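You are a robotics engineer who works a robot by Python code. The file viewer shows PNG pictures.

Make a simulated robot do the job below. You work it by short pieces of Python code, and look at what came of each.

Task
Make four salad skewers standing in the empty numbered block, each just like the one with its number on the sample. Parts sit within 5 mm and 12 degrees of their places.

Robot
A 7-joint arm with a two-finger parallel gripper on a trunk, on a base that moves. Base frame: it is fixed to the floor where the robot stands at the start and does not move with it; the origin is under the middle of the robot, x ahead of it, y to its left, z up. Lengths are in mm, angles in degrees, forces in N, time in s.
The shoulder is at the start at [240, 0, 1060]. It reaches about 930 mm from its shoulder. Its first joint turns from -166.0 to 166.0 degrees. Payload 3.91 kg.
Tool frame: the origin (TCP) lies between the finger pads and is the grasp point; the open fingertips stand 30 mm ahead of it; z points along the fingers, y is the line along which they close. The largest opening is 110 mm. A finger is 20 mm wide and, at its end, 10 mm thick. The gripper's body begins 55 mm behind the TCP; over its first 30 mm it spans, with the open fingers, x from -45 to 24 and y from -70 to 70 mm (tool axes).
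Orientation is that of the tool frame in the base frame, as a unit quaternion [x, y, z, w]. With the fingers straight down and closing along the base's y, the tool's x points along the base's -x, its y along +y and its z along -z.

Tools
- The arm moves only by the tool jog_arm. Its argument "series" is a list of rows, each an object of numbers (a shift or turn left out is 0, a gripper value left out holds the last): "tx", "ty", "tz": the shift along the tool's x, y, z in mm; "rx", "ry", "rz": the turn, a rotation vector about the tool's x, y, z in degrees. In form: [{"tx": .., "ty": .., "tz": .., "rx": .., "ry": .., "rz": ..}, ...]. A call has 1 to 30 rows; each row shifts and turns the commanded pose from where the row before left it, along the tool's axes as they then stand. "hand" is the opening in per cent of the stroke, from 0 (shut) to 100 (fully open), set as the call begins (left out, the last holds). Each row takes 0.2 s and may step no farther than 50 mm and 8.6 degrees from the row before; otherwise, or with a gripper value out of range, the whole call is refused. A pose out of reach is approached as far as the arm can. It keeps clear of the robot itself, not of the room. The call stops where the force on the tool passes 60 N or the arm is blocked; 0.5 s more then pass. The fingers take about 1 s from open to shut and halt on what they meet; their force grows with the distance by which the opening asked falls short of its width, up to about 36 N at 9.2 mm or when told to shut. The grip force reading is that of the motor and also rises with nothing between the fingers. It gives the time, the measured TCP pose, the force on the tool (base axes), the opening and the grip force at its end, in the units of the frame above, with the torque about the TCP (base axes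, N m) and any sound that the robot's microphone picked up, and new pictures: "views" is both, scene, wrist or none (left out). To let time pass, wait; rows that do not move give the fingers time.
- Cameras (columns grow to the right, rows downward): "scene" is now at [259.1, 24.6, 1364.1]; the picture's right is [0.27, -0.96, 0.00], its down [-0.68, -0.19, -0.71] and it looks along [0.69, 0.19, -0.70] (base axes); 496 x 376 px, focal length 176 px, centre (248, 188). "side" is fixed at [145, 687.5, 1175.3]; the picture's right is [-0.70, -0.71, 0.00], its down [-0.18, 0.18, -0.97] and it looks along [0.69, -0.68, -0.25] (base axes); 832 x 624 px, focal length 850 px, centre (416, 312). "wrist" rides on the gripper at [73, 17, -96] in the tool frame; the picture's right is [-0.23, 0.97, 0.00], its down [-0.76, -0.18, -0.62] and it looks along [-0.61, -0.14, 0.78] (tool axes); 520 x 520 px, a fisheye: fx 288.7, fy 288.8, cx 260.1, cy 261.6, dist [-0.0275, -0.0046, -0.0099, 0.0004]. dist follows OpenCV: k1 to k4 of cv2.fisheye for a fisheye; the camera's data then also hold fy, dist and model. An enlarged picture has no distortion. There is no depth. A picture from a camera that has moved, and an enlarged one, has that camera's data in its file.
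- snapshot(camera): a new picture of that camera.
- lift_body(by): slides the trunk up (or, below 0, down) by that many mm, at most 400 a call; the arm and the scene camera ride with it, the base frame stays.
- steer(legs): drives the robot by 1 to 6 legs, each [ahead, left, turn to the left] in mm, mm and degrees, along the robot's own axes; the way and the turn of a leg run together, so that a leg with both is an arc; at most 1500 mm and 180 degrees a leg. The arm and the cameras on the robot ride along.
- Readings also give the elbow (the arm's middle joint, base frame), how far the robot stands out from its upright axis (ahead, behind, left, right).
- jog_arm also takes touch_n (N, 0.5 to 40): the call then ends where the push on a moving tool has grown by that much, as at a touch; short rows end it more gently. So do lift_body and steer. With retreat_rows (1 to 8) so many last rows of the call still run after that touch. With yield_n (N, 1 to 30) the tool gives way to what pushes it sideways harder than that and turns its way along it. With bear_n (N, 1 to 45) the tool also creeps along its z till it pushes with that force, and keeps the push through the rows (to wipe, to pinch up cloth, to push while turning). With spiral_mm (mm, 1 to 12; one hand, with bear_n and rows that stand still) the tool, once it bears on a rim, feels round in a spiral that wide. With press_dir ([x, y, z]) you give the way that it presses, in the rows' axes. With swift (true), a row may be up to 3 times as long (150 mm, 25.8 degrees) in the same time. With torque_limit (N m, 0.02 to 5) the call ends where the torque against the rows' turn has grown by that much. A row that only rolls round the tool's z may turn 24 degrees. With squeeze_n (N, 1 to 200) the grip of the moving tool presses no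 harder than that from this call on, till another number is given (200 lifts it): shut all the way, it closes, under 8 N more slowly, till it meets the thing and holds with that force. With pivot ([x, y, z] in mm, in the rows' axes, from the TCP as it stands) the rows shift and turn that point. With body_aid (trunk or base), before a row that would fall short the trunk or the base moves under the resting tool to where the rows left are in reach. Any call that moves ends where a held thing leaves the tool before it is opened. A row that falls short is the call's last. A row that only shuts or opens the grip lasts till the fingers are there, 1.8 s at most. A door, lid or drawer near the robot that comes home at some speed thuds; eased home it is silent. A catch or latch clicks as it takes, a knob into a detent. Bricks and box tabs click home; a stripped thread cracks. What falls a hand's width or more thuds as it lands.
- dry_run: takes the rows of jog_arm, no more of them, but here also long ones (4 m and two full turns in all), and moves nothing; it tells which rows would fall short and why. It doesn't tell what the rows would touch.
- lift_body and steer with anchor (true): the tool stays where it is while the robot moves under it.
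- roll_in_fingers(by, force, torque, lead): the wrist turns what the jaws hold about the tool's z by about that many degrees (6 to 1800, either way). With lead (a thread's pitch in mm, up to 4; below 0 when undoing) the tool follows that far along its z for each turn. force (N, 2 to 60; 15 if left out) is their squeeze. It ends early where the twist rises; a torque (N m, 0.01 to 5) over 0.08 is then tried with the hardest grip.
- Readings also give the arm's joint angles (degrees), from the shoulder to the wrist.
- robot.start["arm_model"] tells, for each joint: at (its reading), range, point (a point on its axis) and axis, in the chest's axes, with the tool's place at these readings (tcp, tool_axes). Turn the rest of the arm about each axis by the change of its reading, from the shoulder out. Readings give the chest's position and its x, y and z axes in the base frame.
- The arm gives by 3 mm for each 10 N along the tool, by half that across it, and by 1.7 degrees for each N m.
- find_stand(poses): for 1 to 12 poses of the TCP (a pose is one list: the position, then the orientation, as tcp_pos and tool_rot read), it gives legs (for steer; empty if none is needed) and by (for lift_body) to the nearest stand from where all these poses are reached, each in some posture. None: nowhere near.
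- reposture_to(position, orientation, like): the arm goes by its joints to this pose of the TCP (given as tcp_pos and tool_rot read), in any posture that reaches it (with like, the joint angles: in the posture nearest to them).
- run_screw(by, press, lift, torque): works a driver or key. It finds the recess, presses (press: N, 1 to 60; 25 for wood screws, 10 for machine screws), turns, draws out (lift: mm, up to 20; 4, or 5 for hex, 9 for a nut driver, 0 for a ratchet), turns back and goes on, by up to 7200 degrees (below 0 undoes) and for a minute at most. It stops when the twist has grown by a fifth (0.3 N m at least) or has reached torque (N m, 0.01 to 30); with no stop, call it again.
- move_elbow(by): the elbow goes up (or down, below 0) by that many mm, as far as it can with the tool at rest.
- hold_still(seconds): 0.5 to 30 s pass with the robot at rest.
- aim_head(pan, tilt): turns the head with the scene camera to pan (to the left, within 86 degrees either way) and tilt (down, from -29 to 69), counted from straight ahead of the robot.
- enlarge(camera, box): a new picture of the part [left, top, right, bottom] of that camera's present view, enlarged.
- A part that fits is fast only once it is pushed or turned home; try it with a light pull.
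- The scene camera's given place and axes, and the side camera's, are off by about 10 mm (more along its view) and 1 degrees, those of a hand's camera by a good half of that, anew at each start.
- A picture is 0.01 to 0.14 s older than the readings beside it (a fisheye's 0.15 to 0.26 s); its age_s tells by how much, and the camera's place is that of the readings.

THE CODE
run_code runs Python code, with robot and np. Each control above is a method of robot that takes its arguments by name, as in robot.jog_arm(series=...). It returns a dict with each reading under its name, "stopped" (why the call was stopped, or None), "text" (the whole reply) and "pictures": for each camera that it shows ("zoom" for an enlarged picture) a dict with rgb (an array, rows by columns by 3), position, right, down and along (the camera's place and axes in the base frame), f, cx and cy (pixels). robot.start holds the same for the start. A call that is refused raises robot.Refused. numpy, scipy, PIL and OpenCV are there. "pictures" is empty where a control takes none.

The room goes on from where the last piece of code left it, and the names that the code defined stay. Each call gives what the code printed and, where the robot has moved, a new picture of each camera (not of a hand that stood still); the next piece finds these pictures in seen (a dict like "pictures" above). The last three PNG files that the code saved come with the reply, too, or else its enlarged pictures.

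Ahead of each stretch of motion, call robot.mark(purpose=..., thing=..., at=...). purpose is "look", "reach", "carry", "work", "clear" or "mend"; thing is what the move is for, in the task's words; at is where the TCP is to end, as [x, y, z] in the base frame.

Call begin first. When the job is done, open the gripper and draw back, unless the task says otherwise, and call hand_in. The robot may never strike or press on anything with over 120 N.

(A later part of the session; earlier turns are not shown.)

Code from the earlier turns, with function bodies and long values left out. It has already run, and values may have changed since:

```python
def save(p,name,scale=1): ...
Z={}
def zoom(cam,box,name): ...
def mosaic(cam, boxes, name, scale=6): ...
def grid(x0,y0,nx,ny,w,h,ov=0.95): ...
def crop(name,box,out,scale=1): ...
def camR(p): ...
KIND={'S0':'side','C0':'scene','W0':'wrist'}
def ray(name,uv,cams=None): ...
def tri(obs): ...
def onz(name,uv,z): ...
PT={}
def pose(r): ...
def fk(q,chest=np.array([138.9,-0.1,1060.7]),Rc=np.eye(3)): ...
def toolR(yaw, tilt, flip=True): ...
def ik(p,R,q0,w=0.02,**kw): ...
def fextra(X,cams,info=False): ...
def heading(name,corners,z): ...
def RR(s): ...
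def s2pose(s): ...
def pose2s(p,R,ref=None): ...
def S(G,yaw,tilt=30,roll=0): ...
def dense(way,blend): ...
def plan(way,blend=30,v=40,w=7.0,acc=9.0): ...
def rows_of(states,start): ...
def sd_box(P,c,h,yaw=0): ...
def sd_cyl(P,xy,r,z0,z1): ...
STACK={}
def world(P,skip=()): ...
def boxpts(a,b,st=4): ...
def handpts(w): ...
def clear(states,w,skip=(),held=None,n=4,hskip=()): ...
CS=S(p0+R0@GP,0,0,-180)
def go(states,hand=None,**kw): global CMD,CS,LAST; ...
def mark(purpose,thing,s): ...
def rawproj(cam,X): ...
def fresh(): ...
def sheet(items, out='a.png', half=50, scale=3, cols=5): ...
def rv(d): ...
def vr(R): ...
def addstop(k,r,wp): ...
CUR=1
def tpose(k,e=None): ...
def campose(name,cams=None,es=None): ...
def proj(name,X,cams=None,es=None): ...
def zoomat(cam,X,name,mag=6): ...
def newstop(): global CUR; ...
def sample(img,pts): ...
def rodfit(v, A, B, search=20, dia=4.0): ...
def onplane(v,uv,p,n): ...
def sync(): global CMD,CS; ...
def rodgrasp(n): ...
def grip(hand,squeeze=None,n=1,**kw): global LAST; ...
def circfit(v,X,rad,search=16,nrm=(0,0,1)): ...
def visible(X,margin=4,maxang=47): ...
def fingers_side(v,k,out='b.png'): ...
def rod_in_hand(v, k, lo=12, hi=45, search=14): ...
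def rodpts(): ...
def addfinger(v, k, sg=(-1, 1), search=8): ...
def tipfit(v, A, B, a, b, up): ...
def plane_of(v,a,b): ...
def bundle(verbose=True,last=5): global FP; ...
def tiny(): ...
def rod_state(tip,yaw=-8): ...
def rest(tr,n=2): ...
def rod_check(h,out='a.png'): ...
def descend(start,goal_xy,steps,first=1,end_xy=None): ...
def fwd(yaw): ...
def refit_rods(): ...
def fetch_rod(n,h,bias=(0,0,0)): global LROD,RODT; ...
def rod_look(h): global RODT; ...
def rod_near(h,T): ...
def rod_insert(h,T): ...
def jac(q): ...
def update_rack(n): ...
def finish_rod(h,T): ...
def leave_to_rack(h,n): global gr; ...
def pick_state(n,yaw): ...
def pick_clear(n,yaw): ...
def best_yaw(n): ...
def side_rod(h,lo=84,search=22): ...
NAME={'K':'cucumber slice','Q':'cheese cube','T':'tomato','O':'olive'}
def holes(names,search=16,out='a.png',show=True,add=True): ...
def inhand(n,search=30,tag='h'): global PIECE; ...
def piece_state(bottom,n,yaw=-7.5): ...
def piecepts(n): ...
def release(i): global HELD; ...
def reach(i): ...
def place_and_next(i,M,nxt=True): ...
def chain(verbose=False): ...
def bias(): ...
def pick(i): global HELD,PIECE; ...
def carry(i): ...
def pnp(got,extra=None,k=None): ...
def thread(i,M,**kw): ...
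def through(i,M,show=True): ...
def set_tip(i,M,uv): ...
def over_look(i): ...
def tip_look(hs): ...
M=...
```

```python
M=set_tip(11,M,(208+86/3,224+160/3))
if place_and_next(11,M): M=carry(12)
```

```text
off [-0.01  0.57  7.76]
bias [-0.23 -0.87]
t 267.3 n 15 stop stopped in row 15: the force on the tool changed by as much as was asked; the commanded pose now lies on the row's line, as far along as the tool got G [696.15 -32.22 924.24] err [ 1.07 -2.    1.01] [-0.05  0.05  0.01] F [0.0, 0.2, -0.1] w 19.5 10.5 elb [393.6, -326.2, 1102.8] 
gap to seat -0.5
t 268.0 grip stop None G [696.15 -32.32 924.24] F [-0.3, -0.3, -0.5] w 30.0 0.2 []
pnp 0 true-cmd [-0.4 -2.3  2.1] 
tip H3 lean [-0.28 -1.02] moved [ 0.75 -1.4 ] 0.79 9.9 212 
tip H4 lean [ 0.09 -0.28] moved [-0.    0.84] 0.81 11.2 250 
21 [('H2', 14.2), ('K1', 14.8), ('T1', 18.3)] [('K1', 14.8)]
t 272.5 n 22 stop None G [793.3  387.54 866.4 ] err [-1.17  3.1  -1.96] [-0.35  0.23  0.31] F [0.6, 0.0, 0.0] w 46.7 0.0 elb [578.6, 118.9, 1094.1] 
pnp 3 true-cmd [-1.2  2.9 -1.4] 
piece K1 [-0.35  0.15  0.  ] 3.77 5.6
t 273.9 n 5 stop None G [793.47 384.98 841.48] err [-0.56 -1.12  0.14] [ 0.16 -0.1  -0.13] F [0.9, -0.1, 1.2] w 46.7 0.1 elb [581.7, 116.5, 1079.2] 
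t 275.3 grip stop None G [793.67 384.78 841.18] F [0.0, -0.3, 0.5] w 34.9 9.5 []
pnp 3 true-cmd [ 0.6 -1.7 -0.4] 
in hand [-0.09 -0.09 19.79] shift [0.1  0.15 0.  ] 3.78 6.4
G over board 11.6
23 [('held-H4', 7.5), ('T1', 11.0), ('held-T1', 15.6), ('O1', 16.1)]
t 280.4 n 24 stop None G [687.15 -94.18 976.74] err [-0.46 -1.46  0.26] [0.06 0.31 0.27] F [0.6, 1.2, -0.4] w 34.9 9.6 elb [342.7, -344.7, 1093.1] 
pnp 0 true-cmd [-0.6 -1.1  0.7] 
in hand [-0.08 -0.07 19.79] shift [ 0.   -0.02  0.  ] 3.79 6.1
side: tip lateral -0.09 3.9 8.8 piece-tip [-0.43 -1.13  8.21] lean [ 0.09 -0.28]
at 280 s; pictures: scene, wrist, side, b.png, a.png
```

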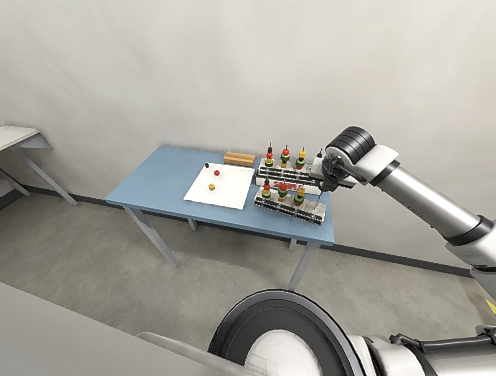

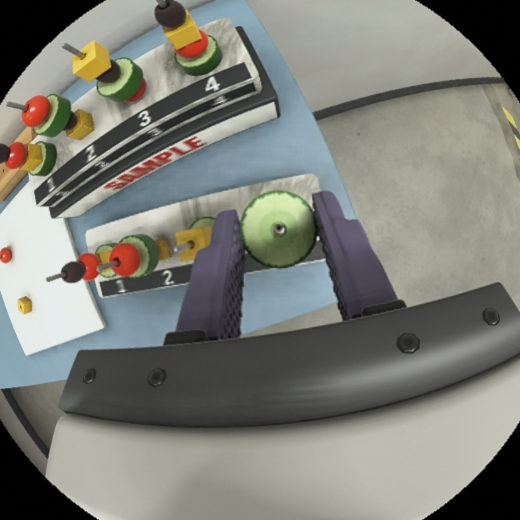

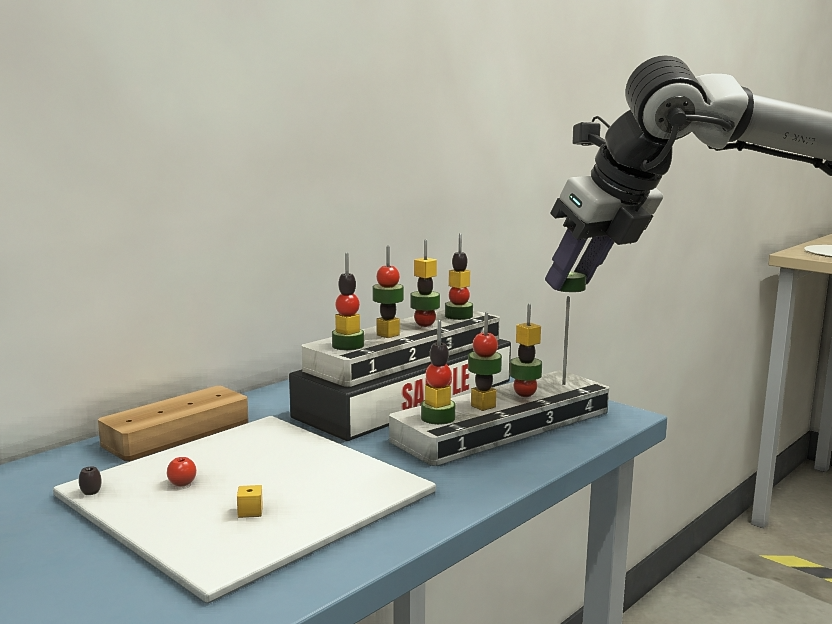

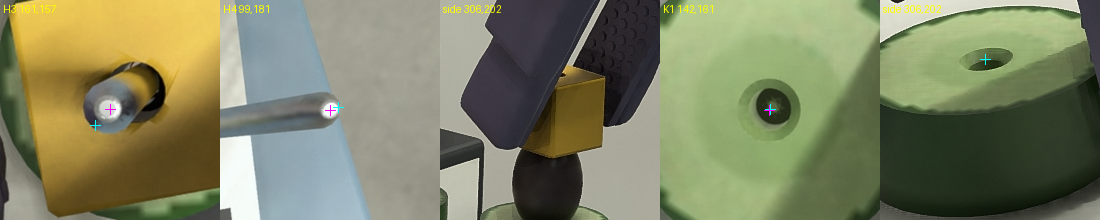

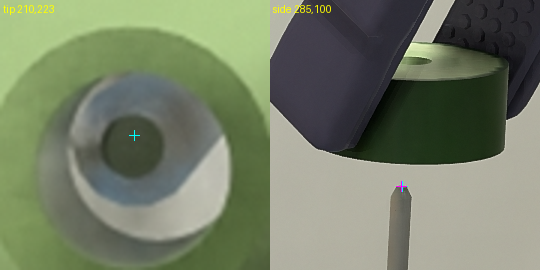

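```python
M=set_tip(12,M,(210+133/3,223+147/3))
if place_and_next(12,M): M=carry(13)
```

```text
off [-0.1  -1.27  8.21]
bias [0.55 0.82]
t 286.9 n 21 stop stopped in row 21: the force on the tool changed by as much as was asked; the commanded pose now lies on the row's line, as far along as the tool got G [687.85 -92.18 863.84] err [0.96 0.87 2.32] [ 0.03  0.08 -0.02] F [0.0, -0.4, -0.1] w 35.0 9.4 elb [337.2, -344.9, 1032.8] 
gap to seat 0.8
t 287.5 grip stop None G [687.85 -92.08 863.84] F [0.6, -0.6, 1.1] w 45.8 0.0 []
pnp 0 true-cmd [1.2 1.3 1.7] 
tip H4 lean [3.88 3.74] moved [4.11 3.87] 0.86 8.4 143 
21 [('H3', 5.3), ('T1', 12.2), ('H2', 13.7)] [('T1', 12.2)]
t 292.1 n 22 stop None G [804.01 338.94 867.13] err [ 1.46 -0.19 -1.26] [-0.15 -0.21 -0.35] F [-0.1, 0.7, -0.6] w 45.8 0.0 elb [602.8, 1.8, 1067.9] 
pnp 1 true-cmd [ 0.7 -0.4 -1.7] 
piece T1 [0.12 0.1  0.  ] 3.76 4.3
t 293.4 n 5 stop None G [801.28 339.42 843.86] err [-0.26 -0.31  2.54] [-0.08  0.15 -0.1 ] F [-0.5, 0.5, 0.3] w 36.9 0.0 elb [601.2, 6.8, 1057.8] 
t 294.8 grip stop None G [801.08 339.52 843.96] F [-0.9, -0.5, 0.1] w 25.9 9.6 []
pnp 1 true-cmd [ 0.2 -0.2  2.5] 
in hand [ 2.82 -0.15 16.69] shift [-0.36  0.3   0.  ] 3.8 4.9
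G over board 14.5
23 [('held-H4', 7.5), ('H4', 13.9), ('board', 22.5), ('held-H3', 23.8)]
t 299.7 n 24 stop None G [692.33 -89.31 978.22] err [ 2.71 -0.94 -1.22] [ 0.27 -0.28  0.22] F [-0.5, 0.2, -0.8] w 25.9 10.1 elb [357.0, -342.9, 1075.6] 
pnp 0 true-cmd [ 2.5 -1.9 -2.1] 
in hand [ 2.82 -0.14 16.7 ] shift [ 0.   -0.01 -0.  ] 3.8 6.4
side: tip lateral 0.07 3.9 8.9 piece-tip [ 1.96 -1.48  5.46] lean [3.88 3.74]
at 300 s; pictures: scene, wrist, side, b.png, a.png
```

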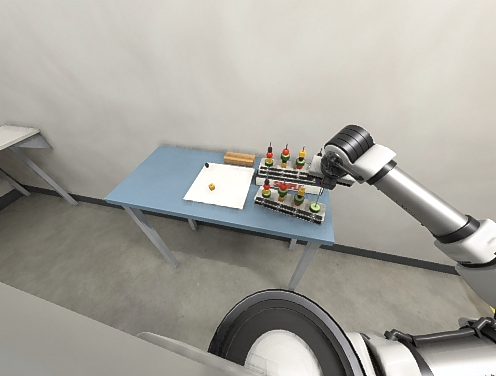

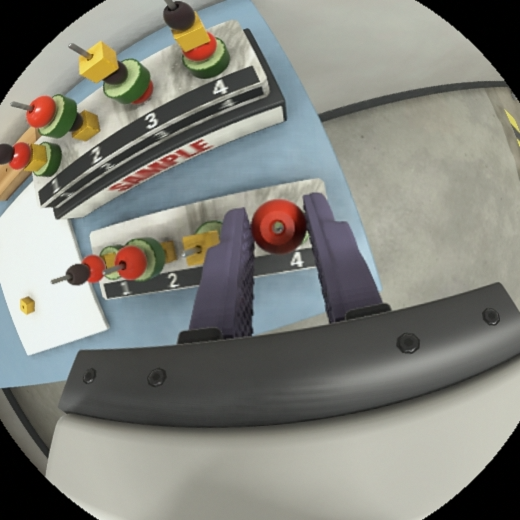

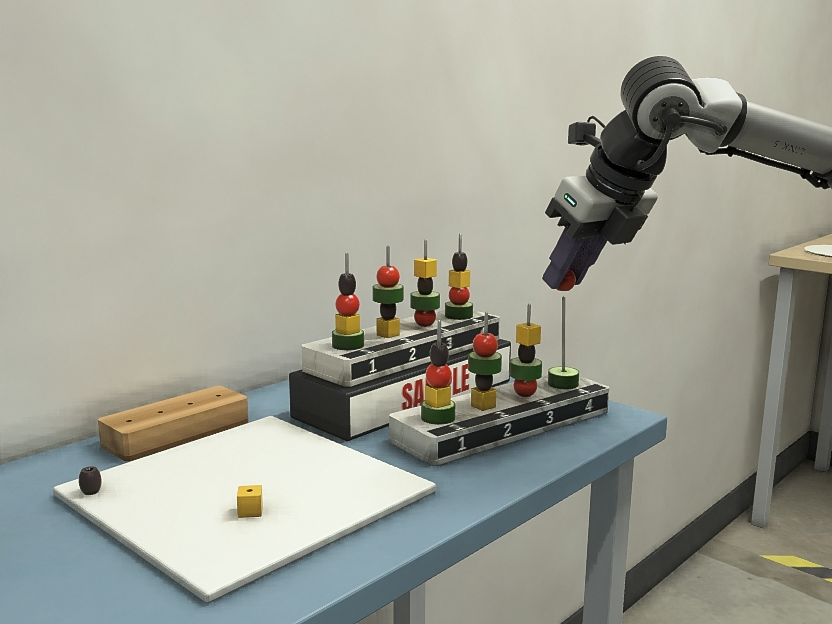

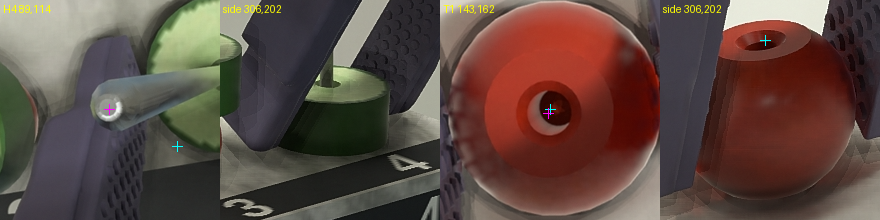

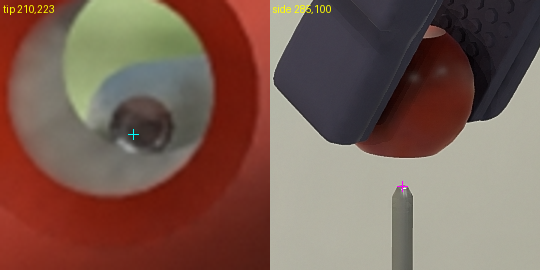

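```python
M=set_tip(13,M,(210+142/3,223+124/3))
if place_and_next(13,M): M=carry(14)
```

```text
off [ 1.75 -1.13  5.46]
bias [-0.73  0.88]
t 305.1 n 19 stop None G [686.53 -92.57 881.09] err [-0.23  0.83  0.72] [-0.38  0.19 -0.1 ] F [0.6, 0.6, 3.1] w 25.9 9.8 elb [340.3, -349.5, 1023.1] 
gap to seat -0.8
t 305.9 grip stop None G [685.74 -93.83 878.29] F [0.6, 0.4, -0.1] w 36.1 0.0 []
pnp 0 true-cmd [-1.6  0.2 -1.8] 
tip H4 lean [-2.1  -2.91] moved [-6.19 -6.3 ] 0.84 9.9 203 
20 [('Q3', 12.5), ('H3', 14.7), ('H2', 16.1)] [('Q3', 12.5)]
t 310.2 n 21 stop None G [712.84 325.15 871.5 ] err [ 1.14 -0.2   3.14] [-0.28  0.14  0.17] F [0.3, 0.1, -0.2] w 36.1 0.1 elb [590.8, 37.6, 1124.3] 
pnp 0 true-cmd [ 0.5 -0.2  2.7] 
piece Q3 [-0.48 -1.62  0.  ] 2.36 9.0
at 310 s; pictures: scene, wrist, side, a.png, b.png
```

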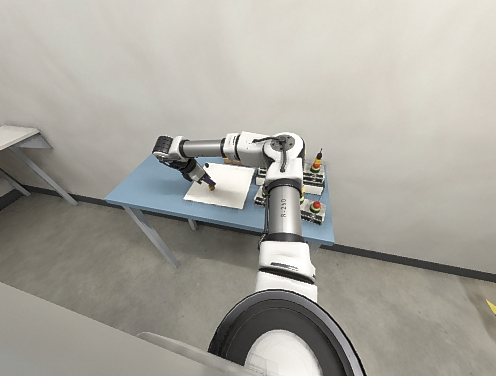

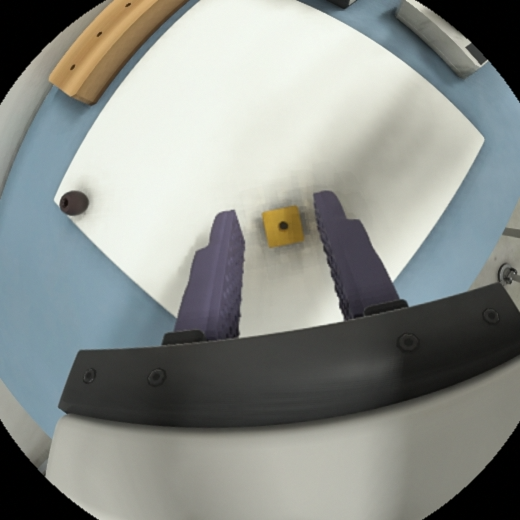

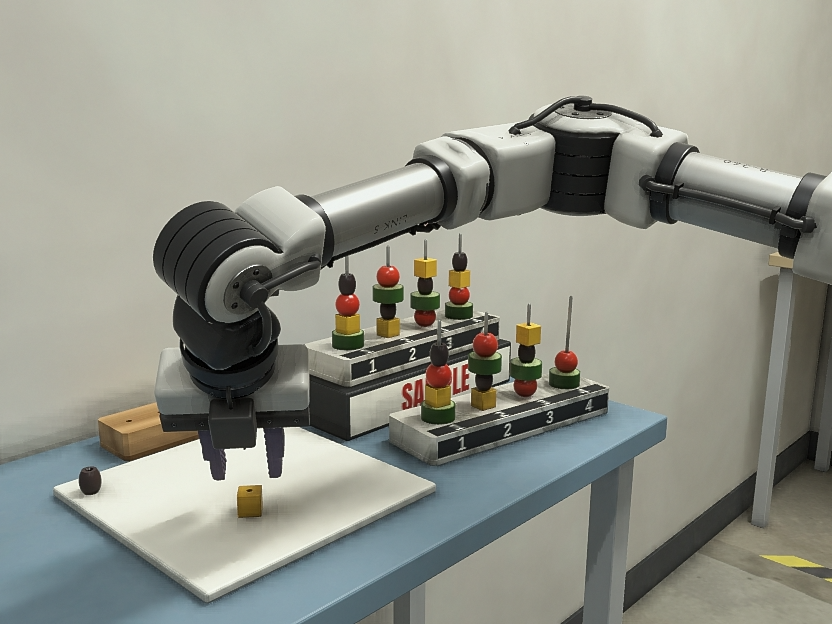

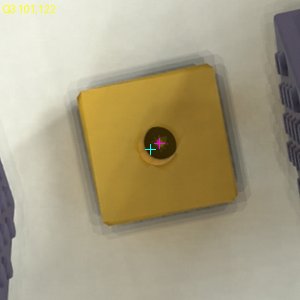

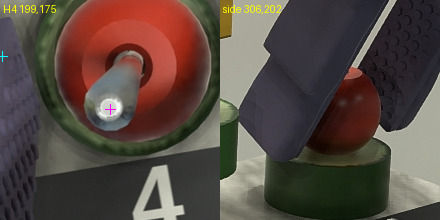

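```python
X=onz('w%dQ3'%CUR,(101+157.5,122+146.5),PT['Q3'][2]); print(X-PT['Q3']); PT['Q3']=X
it=pick(14); sheet(it,'b.png',half=110,scale=1); M=carry(14)
```

```text
[-0.51 -1.04  0.  ]
t 312.1 n 6 stop None G [713.85 324.75 841.51] err [3.44 0.83 0.24] [ 0.36  0.27 -0.16] F [0.3, 1.0, -0.1] w 33.0 0.1 elb [594.3, 41.1, 1110.1] 
t 313.5 grip stop None G [713.75 324.85 841.51] F [0.0, -0.1, -0.2] w 19.4 10.4 []
pnp 0 true-cmd [ 3.1  0.7 -0. ] 
in hand [ 1.46  0.   16.32] shift [1.56 0.78 0.  ] 2.74 6.6
G over board 11.9
21 [('held-H4', 7.5), ('H4', 10.9), ('board', 20.0), ('held-H3', 23.7)]
t 318.0 n 22 stop None G [683.53 -93.05 977.39] err [-3.66  2.46  0.57] [-0.26 -0.38 -0.15] F [-0.3, -0.3, -0.6] w 19.5 10.0 elb [340.0, -343.2, 1107.6] 
pnp 0 true-cmd [-4.4  1.8  0.2] 
in hand [ 1.47 -0.04 16.32] shift [ 0.02  0.04 -0.  ] 2.77 6.6
side: tip lateral -0.39 3.9 8.7 piece-tip [-2.68  1.67  7.71] lean [-2.1  -2.91]
at 318 s; pictures: scene, wrist, side, b.png, a.png
```

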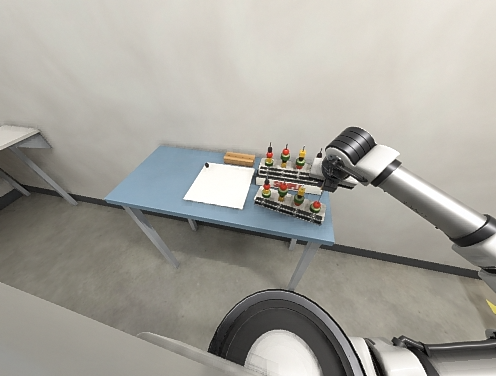

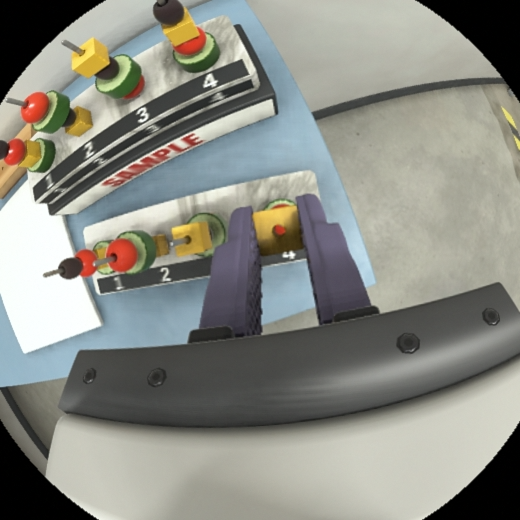

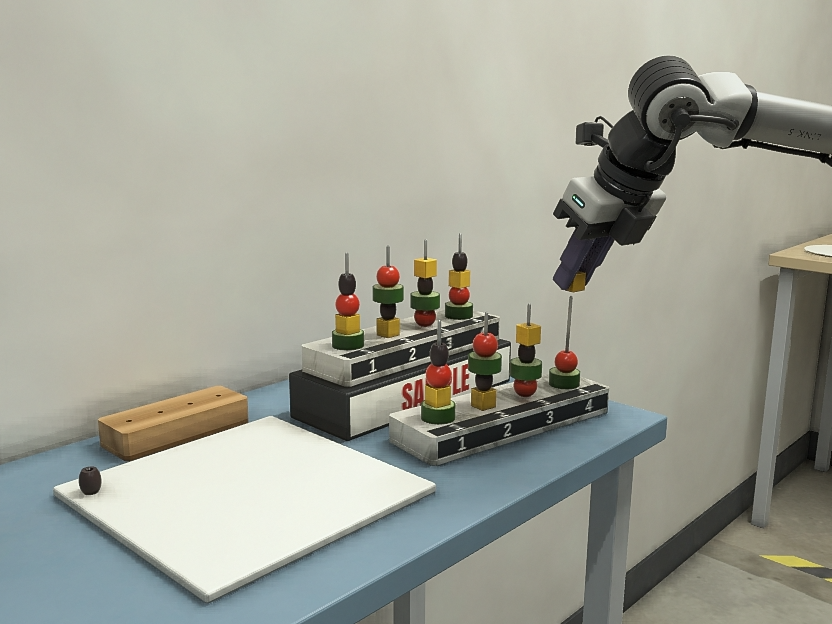

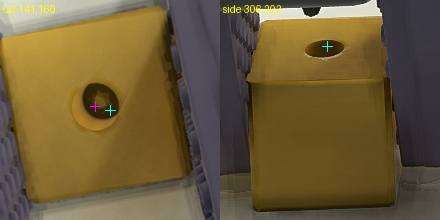

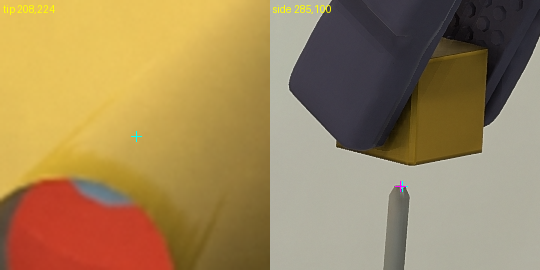

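```python
M=set_tip(14,M,(208+123/3,224+143/3))
b=bias(); print(b); off=M['off']; dz=off[2]-3.8
go(rest(descend(CS,CS[:2]-off[:2]-0.8*b,[dz*0.3,dz*0.4,dz*0.3],first=2))); M=over_look(14)
```

```text
off [-2.62  1.22  7.71]
[ 0.4  -1.19]
t 319.1 n 5 stop None G [686.93 -93.05 974.39] err [1.82 0.95 1.32] [-0.22 -0.05 -0.02] F [0.6, -0.3, 0.5] w 19.5 9.8 elb [340.6, -343.3, 1106.3] 
pnp 0 true-cmd [ 0.9 -0.1  0.7] 
in hand [ 1.5  -0.06 16.34] shift [0.04 0.02 0.  ] 2.76 7.5
side: tip lateral -0.19 3.9 8.8 piece-tip [0.58 0.77 4.46] lean [-2.16 -2.46]
at 319 s; pictures: scene, wrist, side, a.png
```

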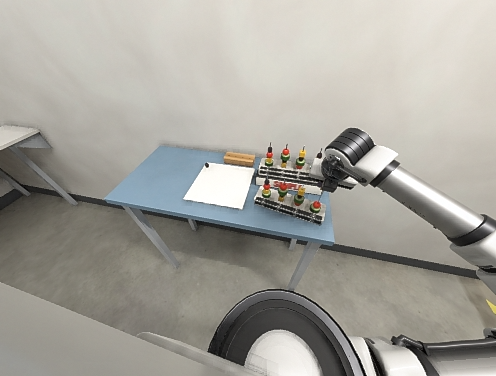

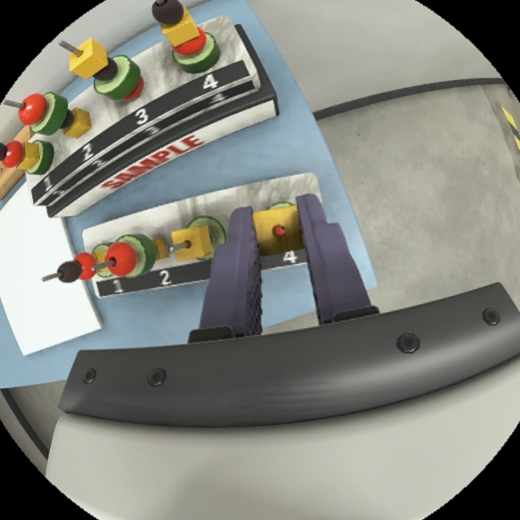

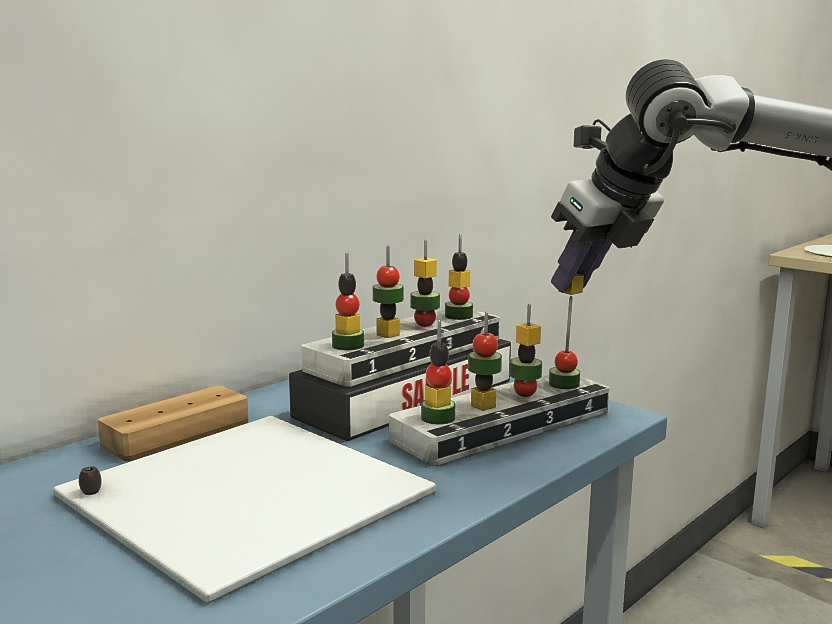

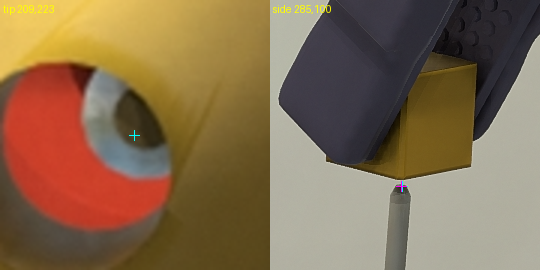

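```python
M=set_tip(14,M,(209+146/3,223+118/3))
if place_and_next(14,M): M=carry(15)
```

```text
off [0.2  1.28 4.46]
bias [-0.33 -0.91]
t 324.1 n 17 stop stopped in row 17: the force on the tool changed by as much as was asked; the commanded pose now lies on the row's line, as far along as the tool got G [687.11 -91.52 902.76] err [-0.68  0.03  2.02] [0.34 0.03 0.13] F [-0.3, 0.3, 1.0] w 19.5 10.1 elb [338.8, -347.4, 1068.3] 
gap to seat 0.5
t 324.8 grip stop None G [687.01 -91.57 902.71] F [0.4, -0.1, -0.4] w 30.5 0.1 []
pnp 0 true-cmd [-0.7 -0.2  2.4] 
tip H4 lean [-1.16  0.76] moved [0.62 3.72] 0.84 9.9 200 
23 [('O1', 9.8), ('H3', 17.1), ('H2', 19.6)] [('O1', 9.8)]
t 329.7 n 24 stop None G [843.22 407.57 866.63] err [ 0.07 -0.16 -1.76] [-0.05 -0.21  0.15] F [-0.3, 0.7, 0.6] w 30.5 0.0 elb [591.2, 91.9, 1079.4] 
pnp 0 true-cmd [ 0.2 -0.3 -1.9] 
piece O1 [-0.35 -0.39  0.  ] 3.77 3.9
t 331.1 n 5 stop None G [841.31 406.65 842.03] err [-1.05 -0.97  0.64] [-0.18 -0.21 -0.24] F [0.7, -0.2, 0.2] w 30.5 0.0 elb [589.3, 90.5, 1066.8] 
t 332.5 grip stop None G [841.37 406.92 841.97] F [0.8, -0.3, -1.0] w 18.7 9.0 []
pnp 0 true-cmd [-0.4 -0.4  1.2] 
in hand [ 3.4   0.03 16.51] shift [ 0.   -0.25  0.  ] 3.79 4.8
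G over board 13.1
23 [('held-H4', 7.5), ('H4', 13.9), ('board', 22.6), ('held-H3', 23.8)]
t 337.4 n 24 stop None G [683.55 -89.82 974.88] err [-0.58  1.66 -3.1 ] [ 0.33 -0.16 -0.  ] F [0.7, 0.7, -0.2] w 18.7 8.7 elb [348.1, -343.3, 1080.3] 
pnp 0 true-cmd [ 0.1  1.8 -3.9] 
in hand [ 3.42  0.02 16.52] shift [0.02 0.01 0.  ] 3.79 7.2
side: tip lateral -0.44 3.9 8.7 piece-tip [-0.39  2.02  3.67] lean [-1.16  0.76]
at 337 s; pictures: scene, wrist, side, b.png, a.png
```

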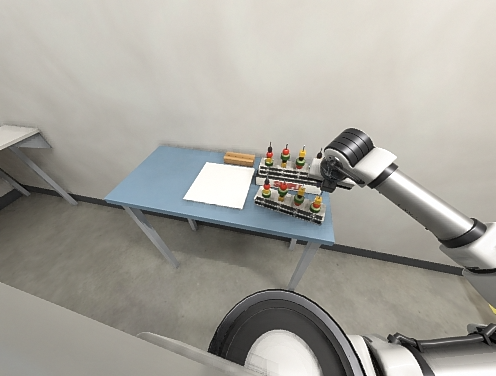

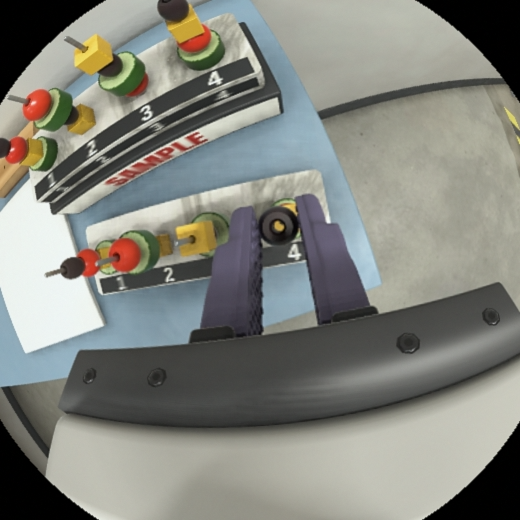

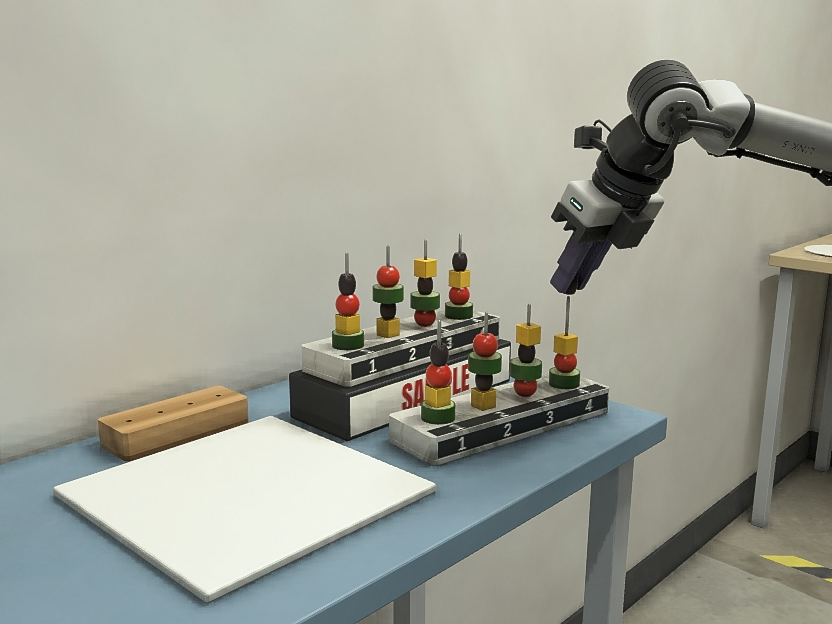

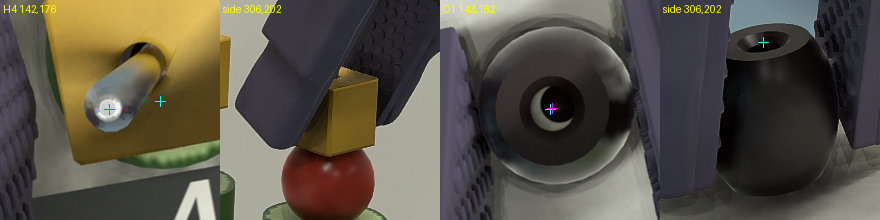

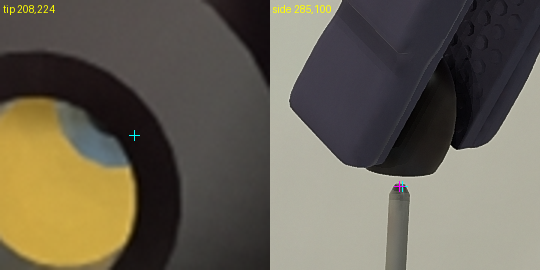

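```python
M=set_tip(15,M,(208+119/3,224+107/3))
place_and_next(15,M)
```

```text
off [-1.36  1.85  3.67]
bias [-1.06 -1.5 ]
t 341.2 n 15 stop None G [685.13 -93.9  922.73] err [-1.65 -2.64  0.73] [-0.14 -0.24 -0.02] F [-0.9, -0.1, 2.4] w 18.7 8.5 elb [340.8, -347.9, 1051.2] 
gap to seat -0.7
t 342.0 grip stop None G [685.55 -93.54 921.85] F [-0.4, -0.4, 0.4] w 29.1 0.1 []
pnp 0 true-cmd [-0.7 -1.9  0.3] 
tip H4 lean [ 0.14 -0.7 ] moved [ 0.34 -1.62] 0.78 10.0 214
at 342 s; pictures: scene, wrist, side, b.png
```

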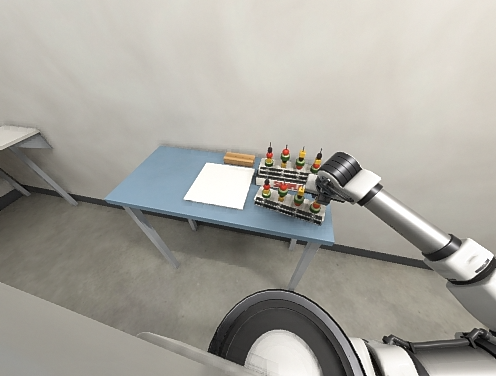

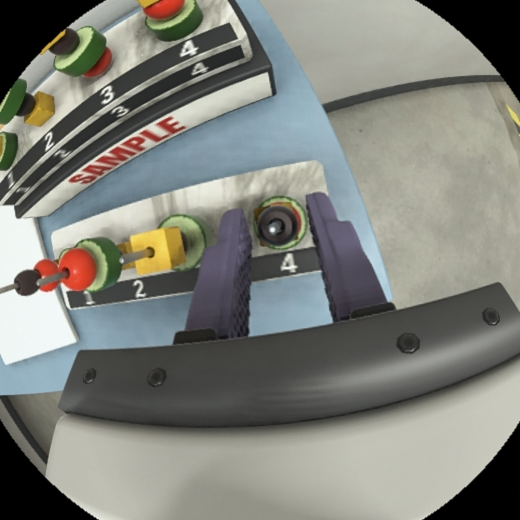

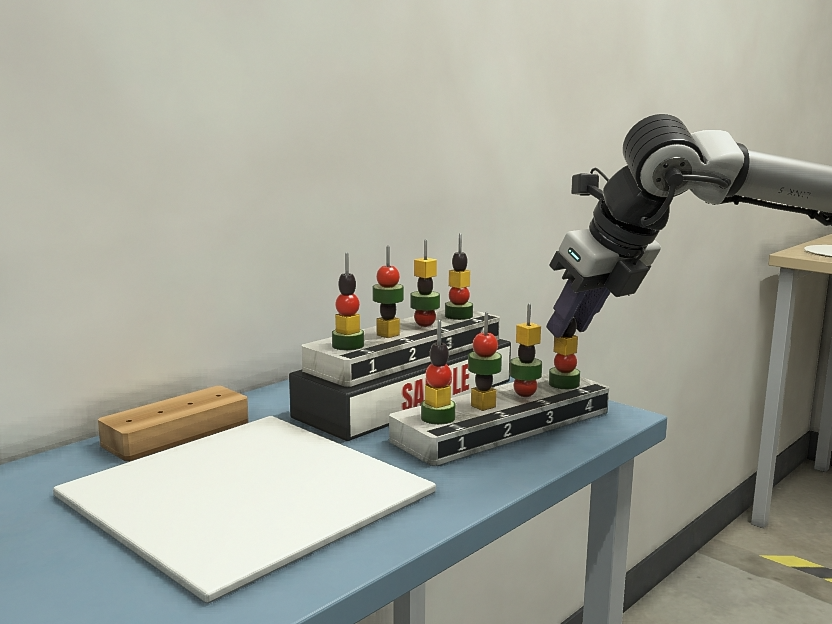

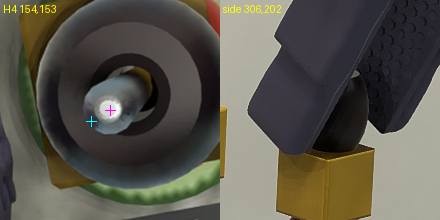

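```python
b1=CS.copy(); b1[:3]+=-fwd(CS[3])*55+[0,0,55]; b2=b1.copy(); b2[:3]+=-fwd(CS[3])*25+[0,0,70]
t1=plan([CS,b1],v=30,acc=9); t2=plan([b1,b2],v=30,acc=9); print(clear(t1,44,n=3),clear(t2,110,n=3))
mark('clear','salad skewers',b2)
go(t1[1:],hand=44); go(rest(t2[1:]),hand=110,squeeze_n=200); newstop()
mosaic('side',grid(385,285,2,2,125,94,0.9),'SF'); KIND['SF']='side'
mosaic('scene',[[248,140,330,202],[248,170,330,232]],'CF'); KIND['CF']='scene'
zoomat('wrist',(PT['H2']+PT['H3'])/2+[0,0,50],'WF',2.2); save(Z['WF'],'WF.png',1.6)
```

```text
[('H4', 7.9), ('H3', 15.4), ('block', 61.4)] [('H3', 45.1), ('H4', 68.8), ('H2', 74.3)]
t 343.9 n 7 stop None G [631.73 -85.7  976.53] err [ 0.2   0.42 -0.75] [-0.2  -0.43  0.08] F [0.6, -0.2, -0.6] w 43.8 0.1 elb [318.4, -350.0, 1078.8] 
t 345.6 n 8 stop None G [ 604.83  -81.76 1048.23] err [-1.91  1.07  0.95] [-0.06 -0.44 -0.  ] F [-0.3, 0.8, 0.9] w 109.9 0.1 elb [308.4, -349.0, 1117.8] 
SF (1185, 1578, 3) 5641.9 206.9 179.20000000000002
CF (557, 496, 3) 1067.8 -0.0 290.8
at 346 s; pictures: scene, wrist, side, SF.png, CF.png, WF.png
```

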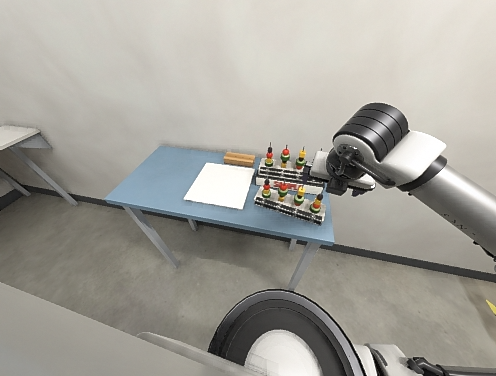

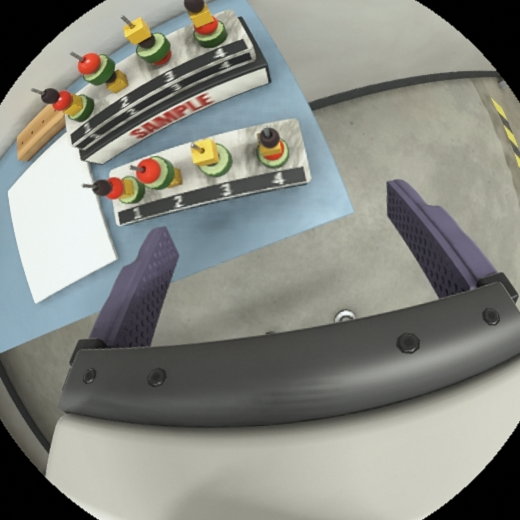

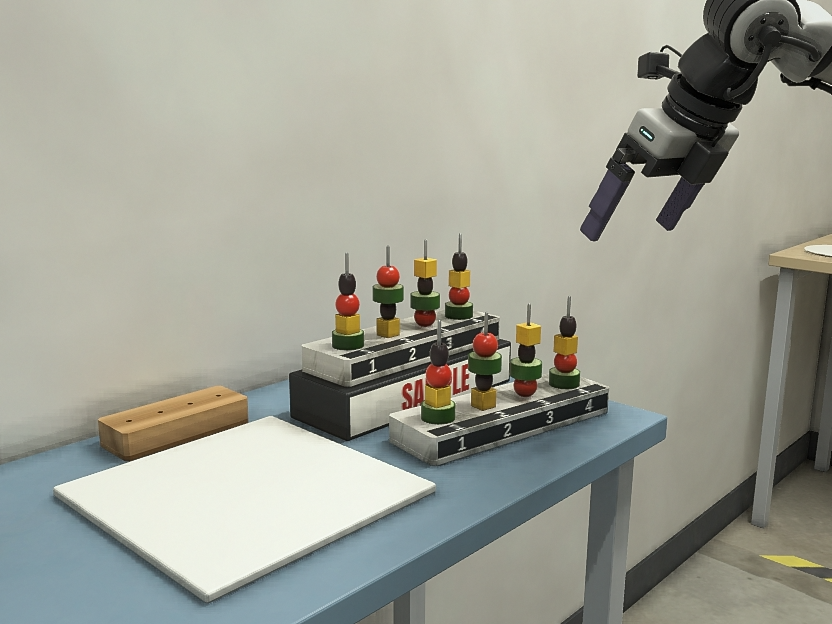

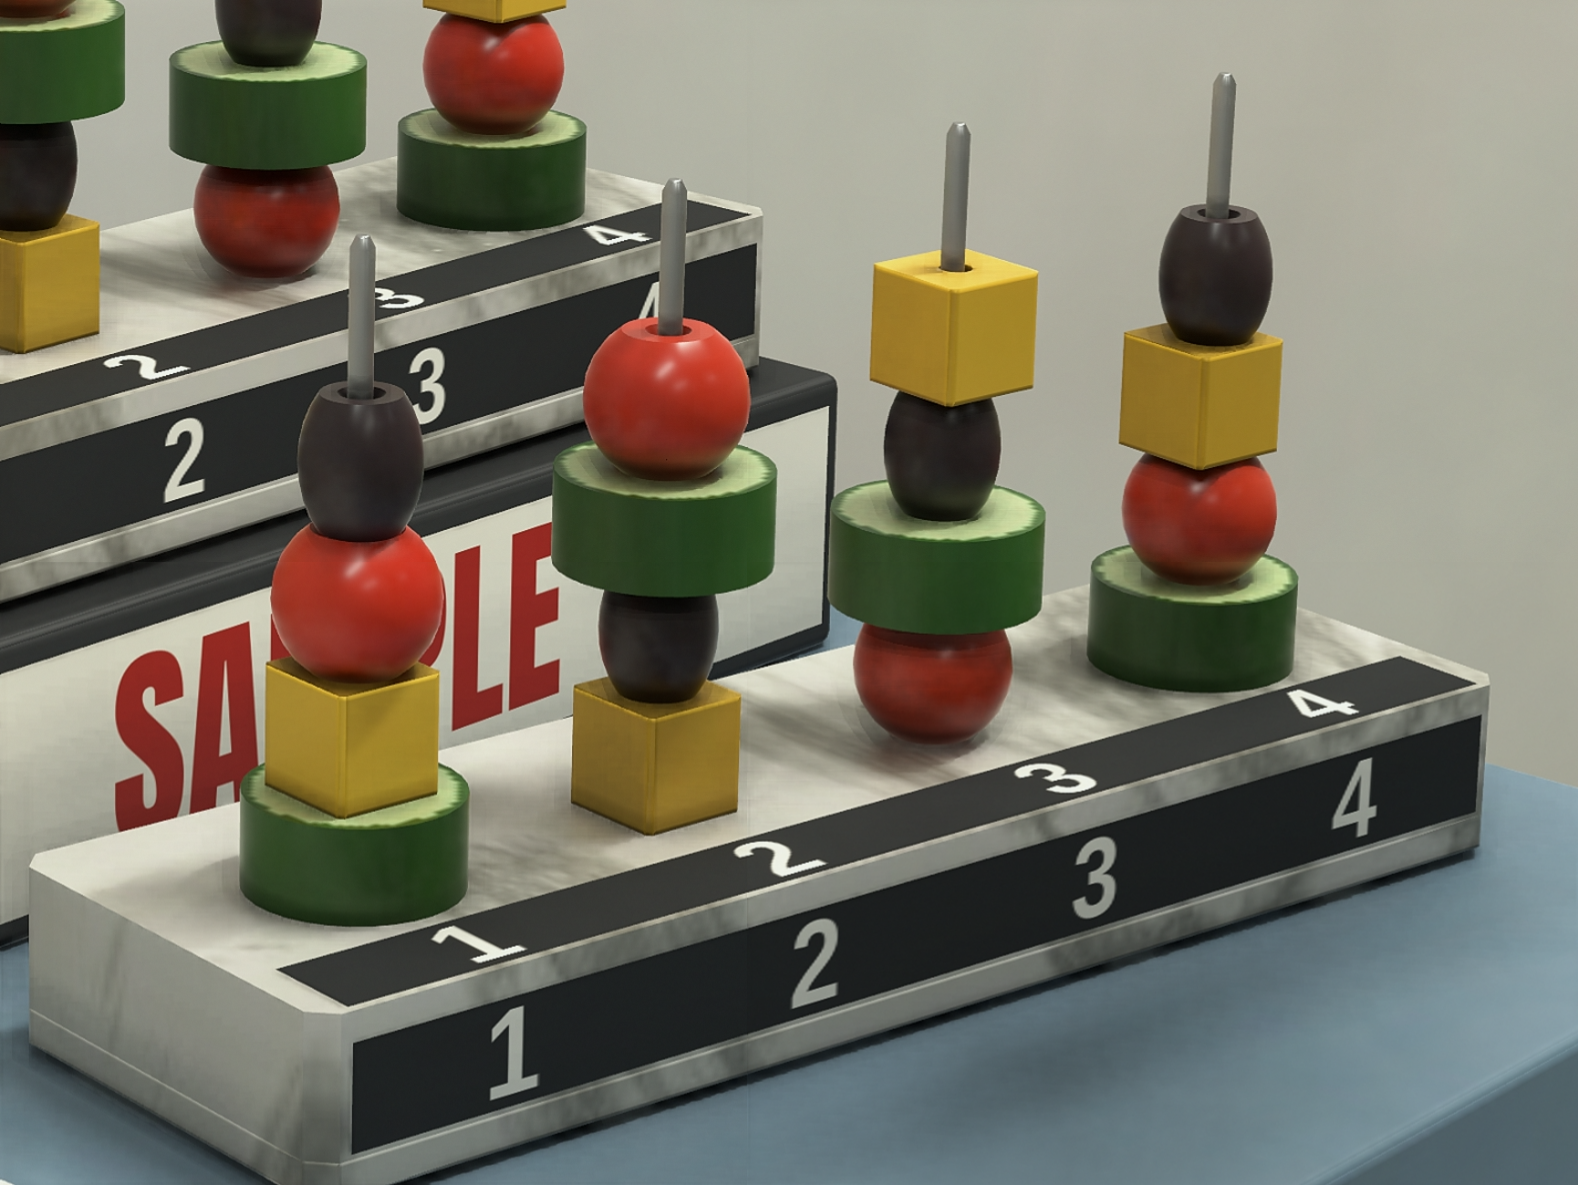

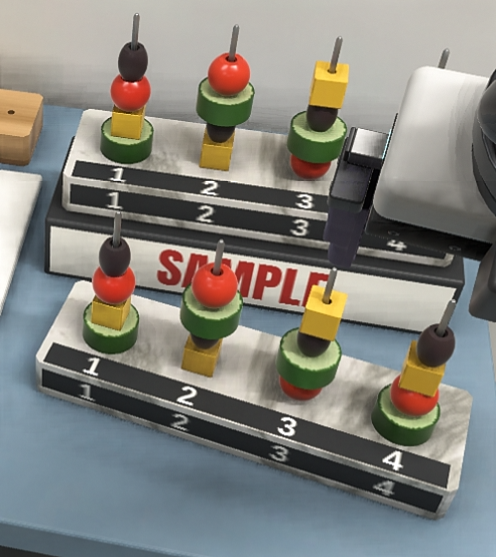

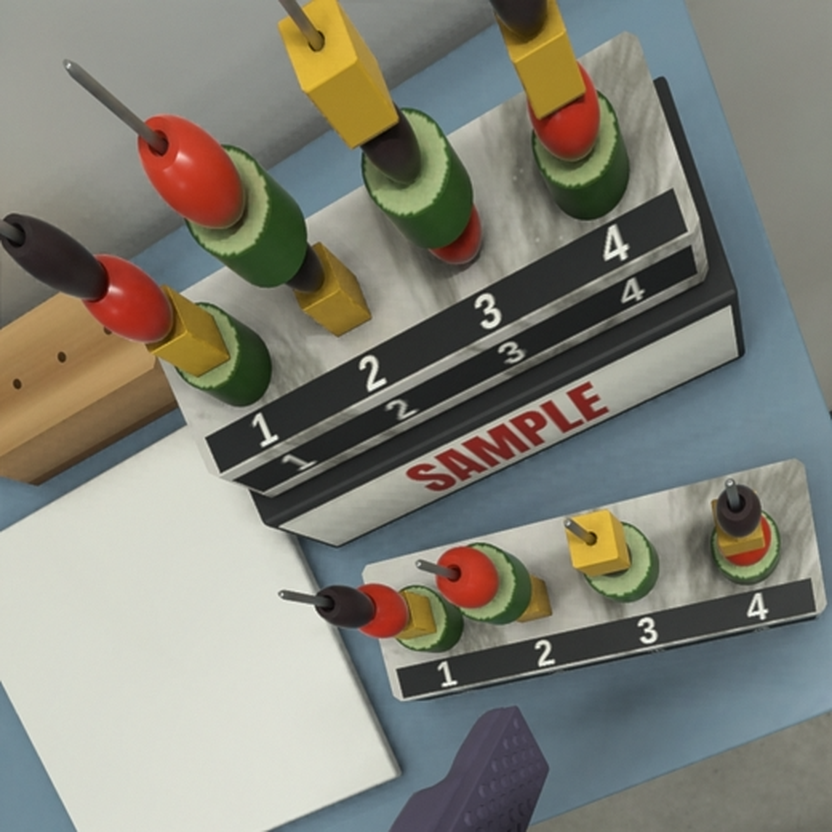

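```python
for h,a,b in zip(['H1','H2','H3','H4'],[(362,237),(675,181),(959,125),(1225,75)],[(119,213),(220,242),(333,271),(452,301)]):
    print(h,'tip-hole',(tri({'SF':a,'CF':b})-PT[h]).round(1),'wrist',(PT['t'+h]-PT[h]).round(1))
az=lambda v,u:np.degrees(np.arctan2(*ray(v,u)[1][1::-1]))
for h,(l,c,r) in zip('1234',[((265,785),(340,815),(438,795)),((571,802),(650,833),(738,810)),((870,379),(949,404),(1034,387)),((1119,443),(1199,468),(1277,450))]):
    a,b=az('SF',l)-az('SF',c),az('SF',c)-az('SF',r); print('cube',h,'heading to block',round(az('SF',c)+np.degrees(np.arctan2(a,b))+8.2,1))
for h,l in STACK.items(): print(h,[NAME[x[0]] for x in l])
for n,u0,u1 in [('label L',(2297,1253),(277,969)),('label R',(3303,974),(1400,656))]: print(n,(onz('SF',u1,PT['H1'][2])-onz('S0',u0,PT['H1'][2])).round(1))
tiny()
```

```text
H1 tip-hole [ -0.5   0.  105.4] wrist [ -0.4  -0.2 106. ]
H2 tip-hole [ -2.6   1.5 105.8] wrist [ -1.3   0.7 106. ]
H3 tip-hole [ -1.5   0.3 105.7] wrist [ -0.3  -1.  106. ]
H4 tip-hole [ -1.   -0.3 105.9] wrist [  0.1  -0.7 106. ]
cube 1 heading to block -0.1
cube 2 heading to block 1.3
cube 3 heading to block -0.5
cube 4 heading to block -0.1
H4 ['cucumber slice', 'tomato', 'cheese cube', 'olive']
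H3 ['tomato', 'cucumber slice', 'olive', 'cheese cube']
H2 ['cheese cube', 'olive', 'cucumber slice', 'tomato']
H1 ['cucumber slice', 'cheese cube', 'tomato', 'olive']
label L [-0.3  0.2  0. ]
label R [ 0.2 -0.2  0. ]
at 346 s; pictures: a.png
```

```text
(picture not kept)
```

Request:
hand_in()

```text
Handed in.
```

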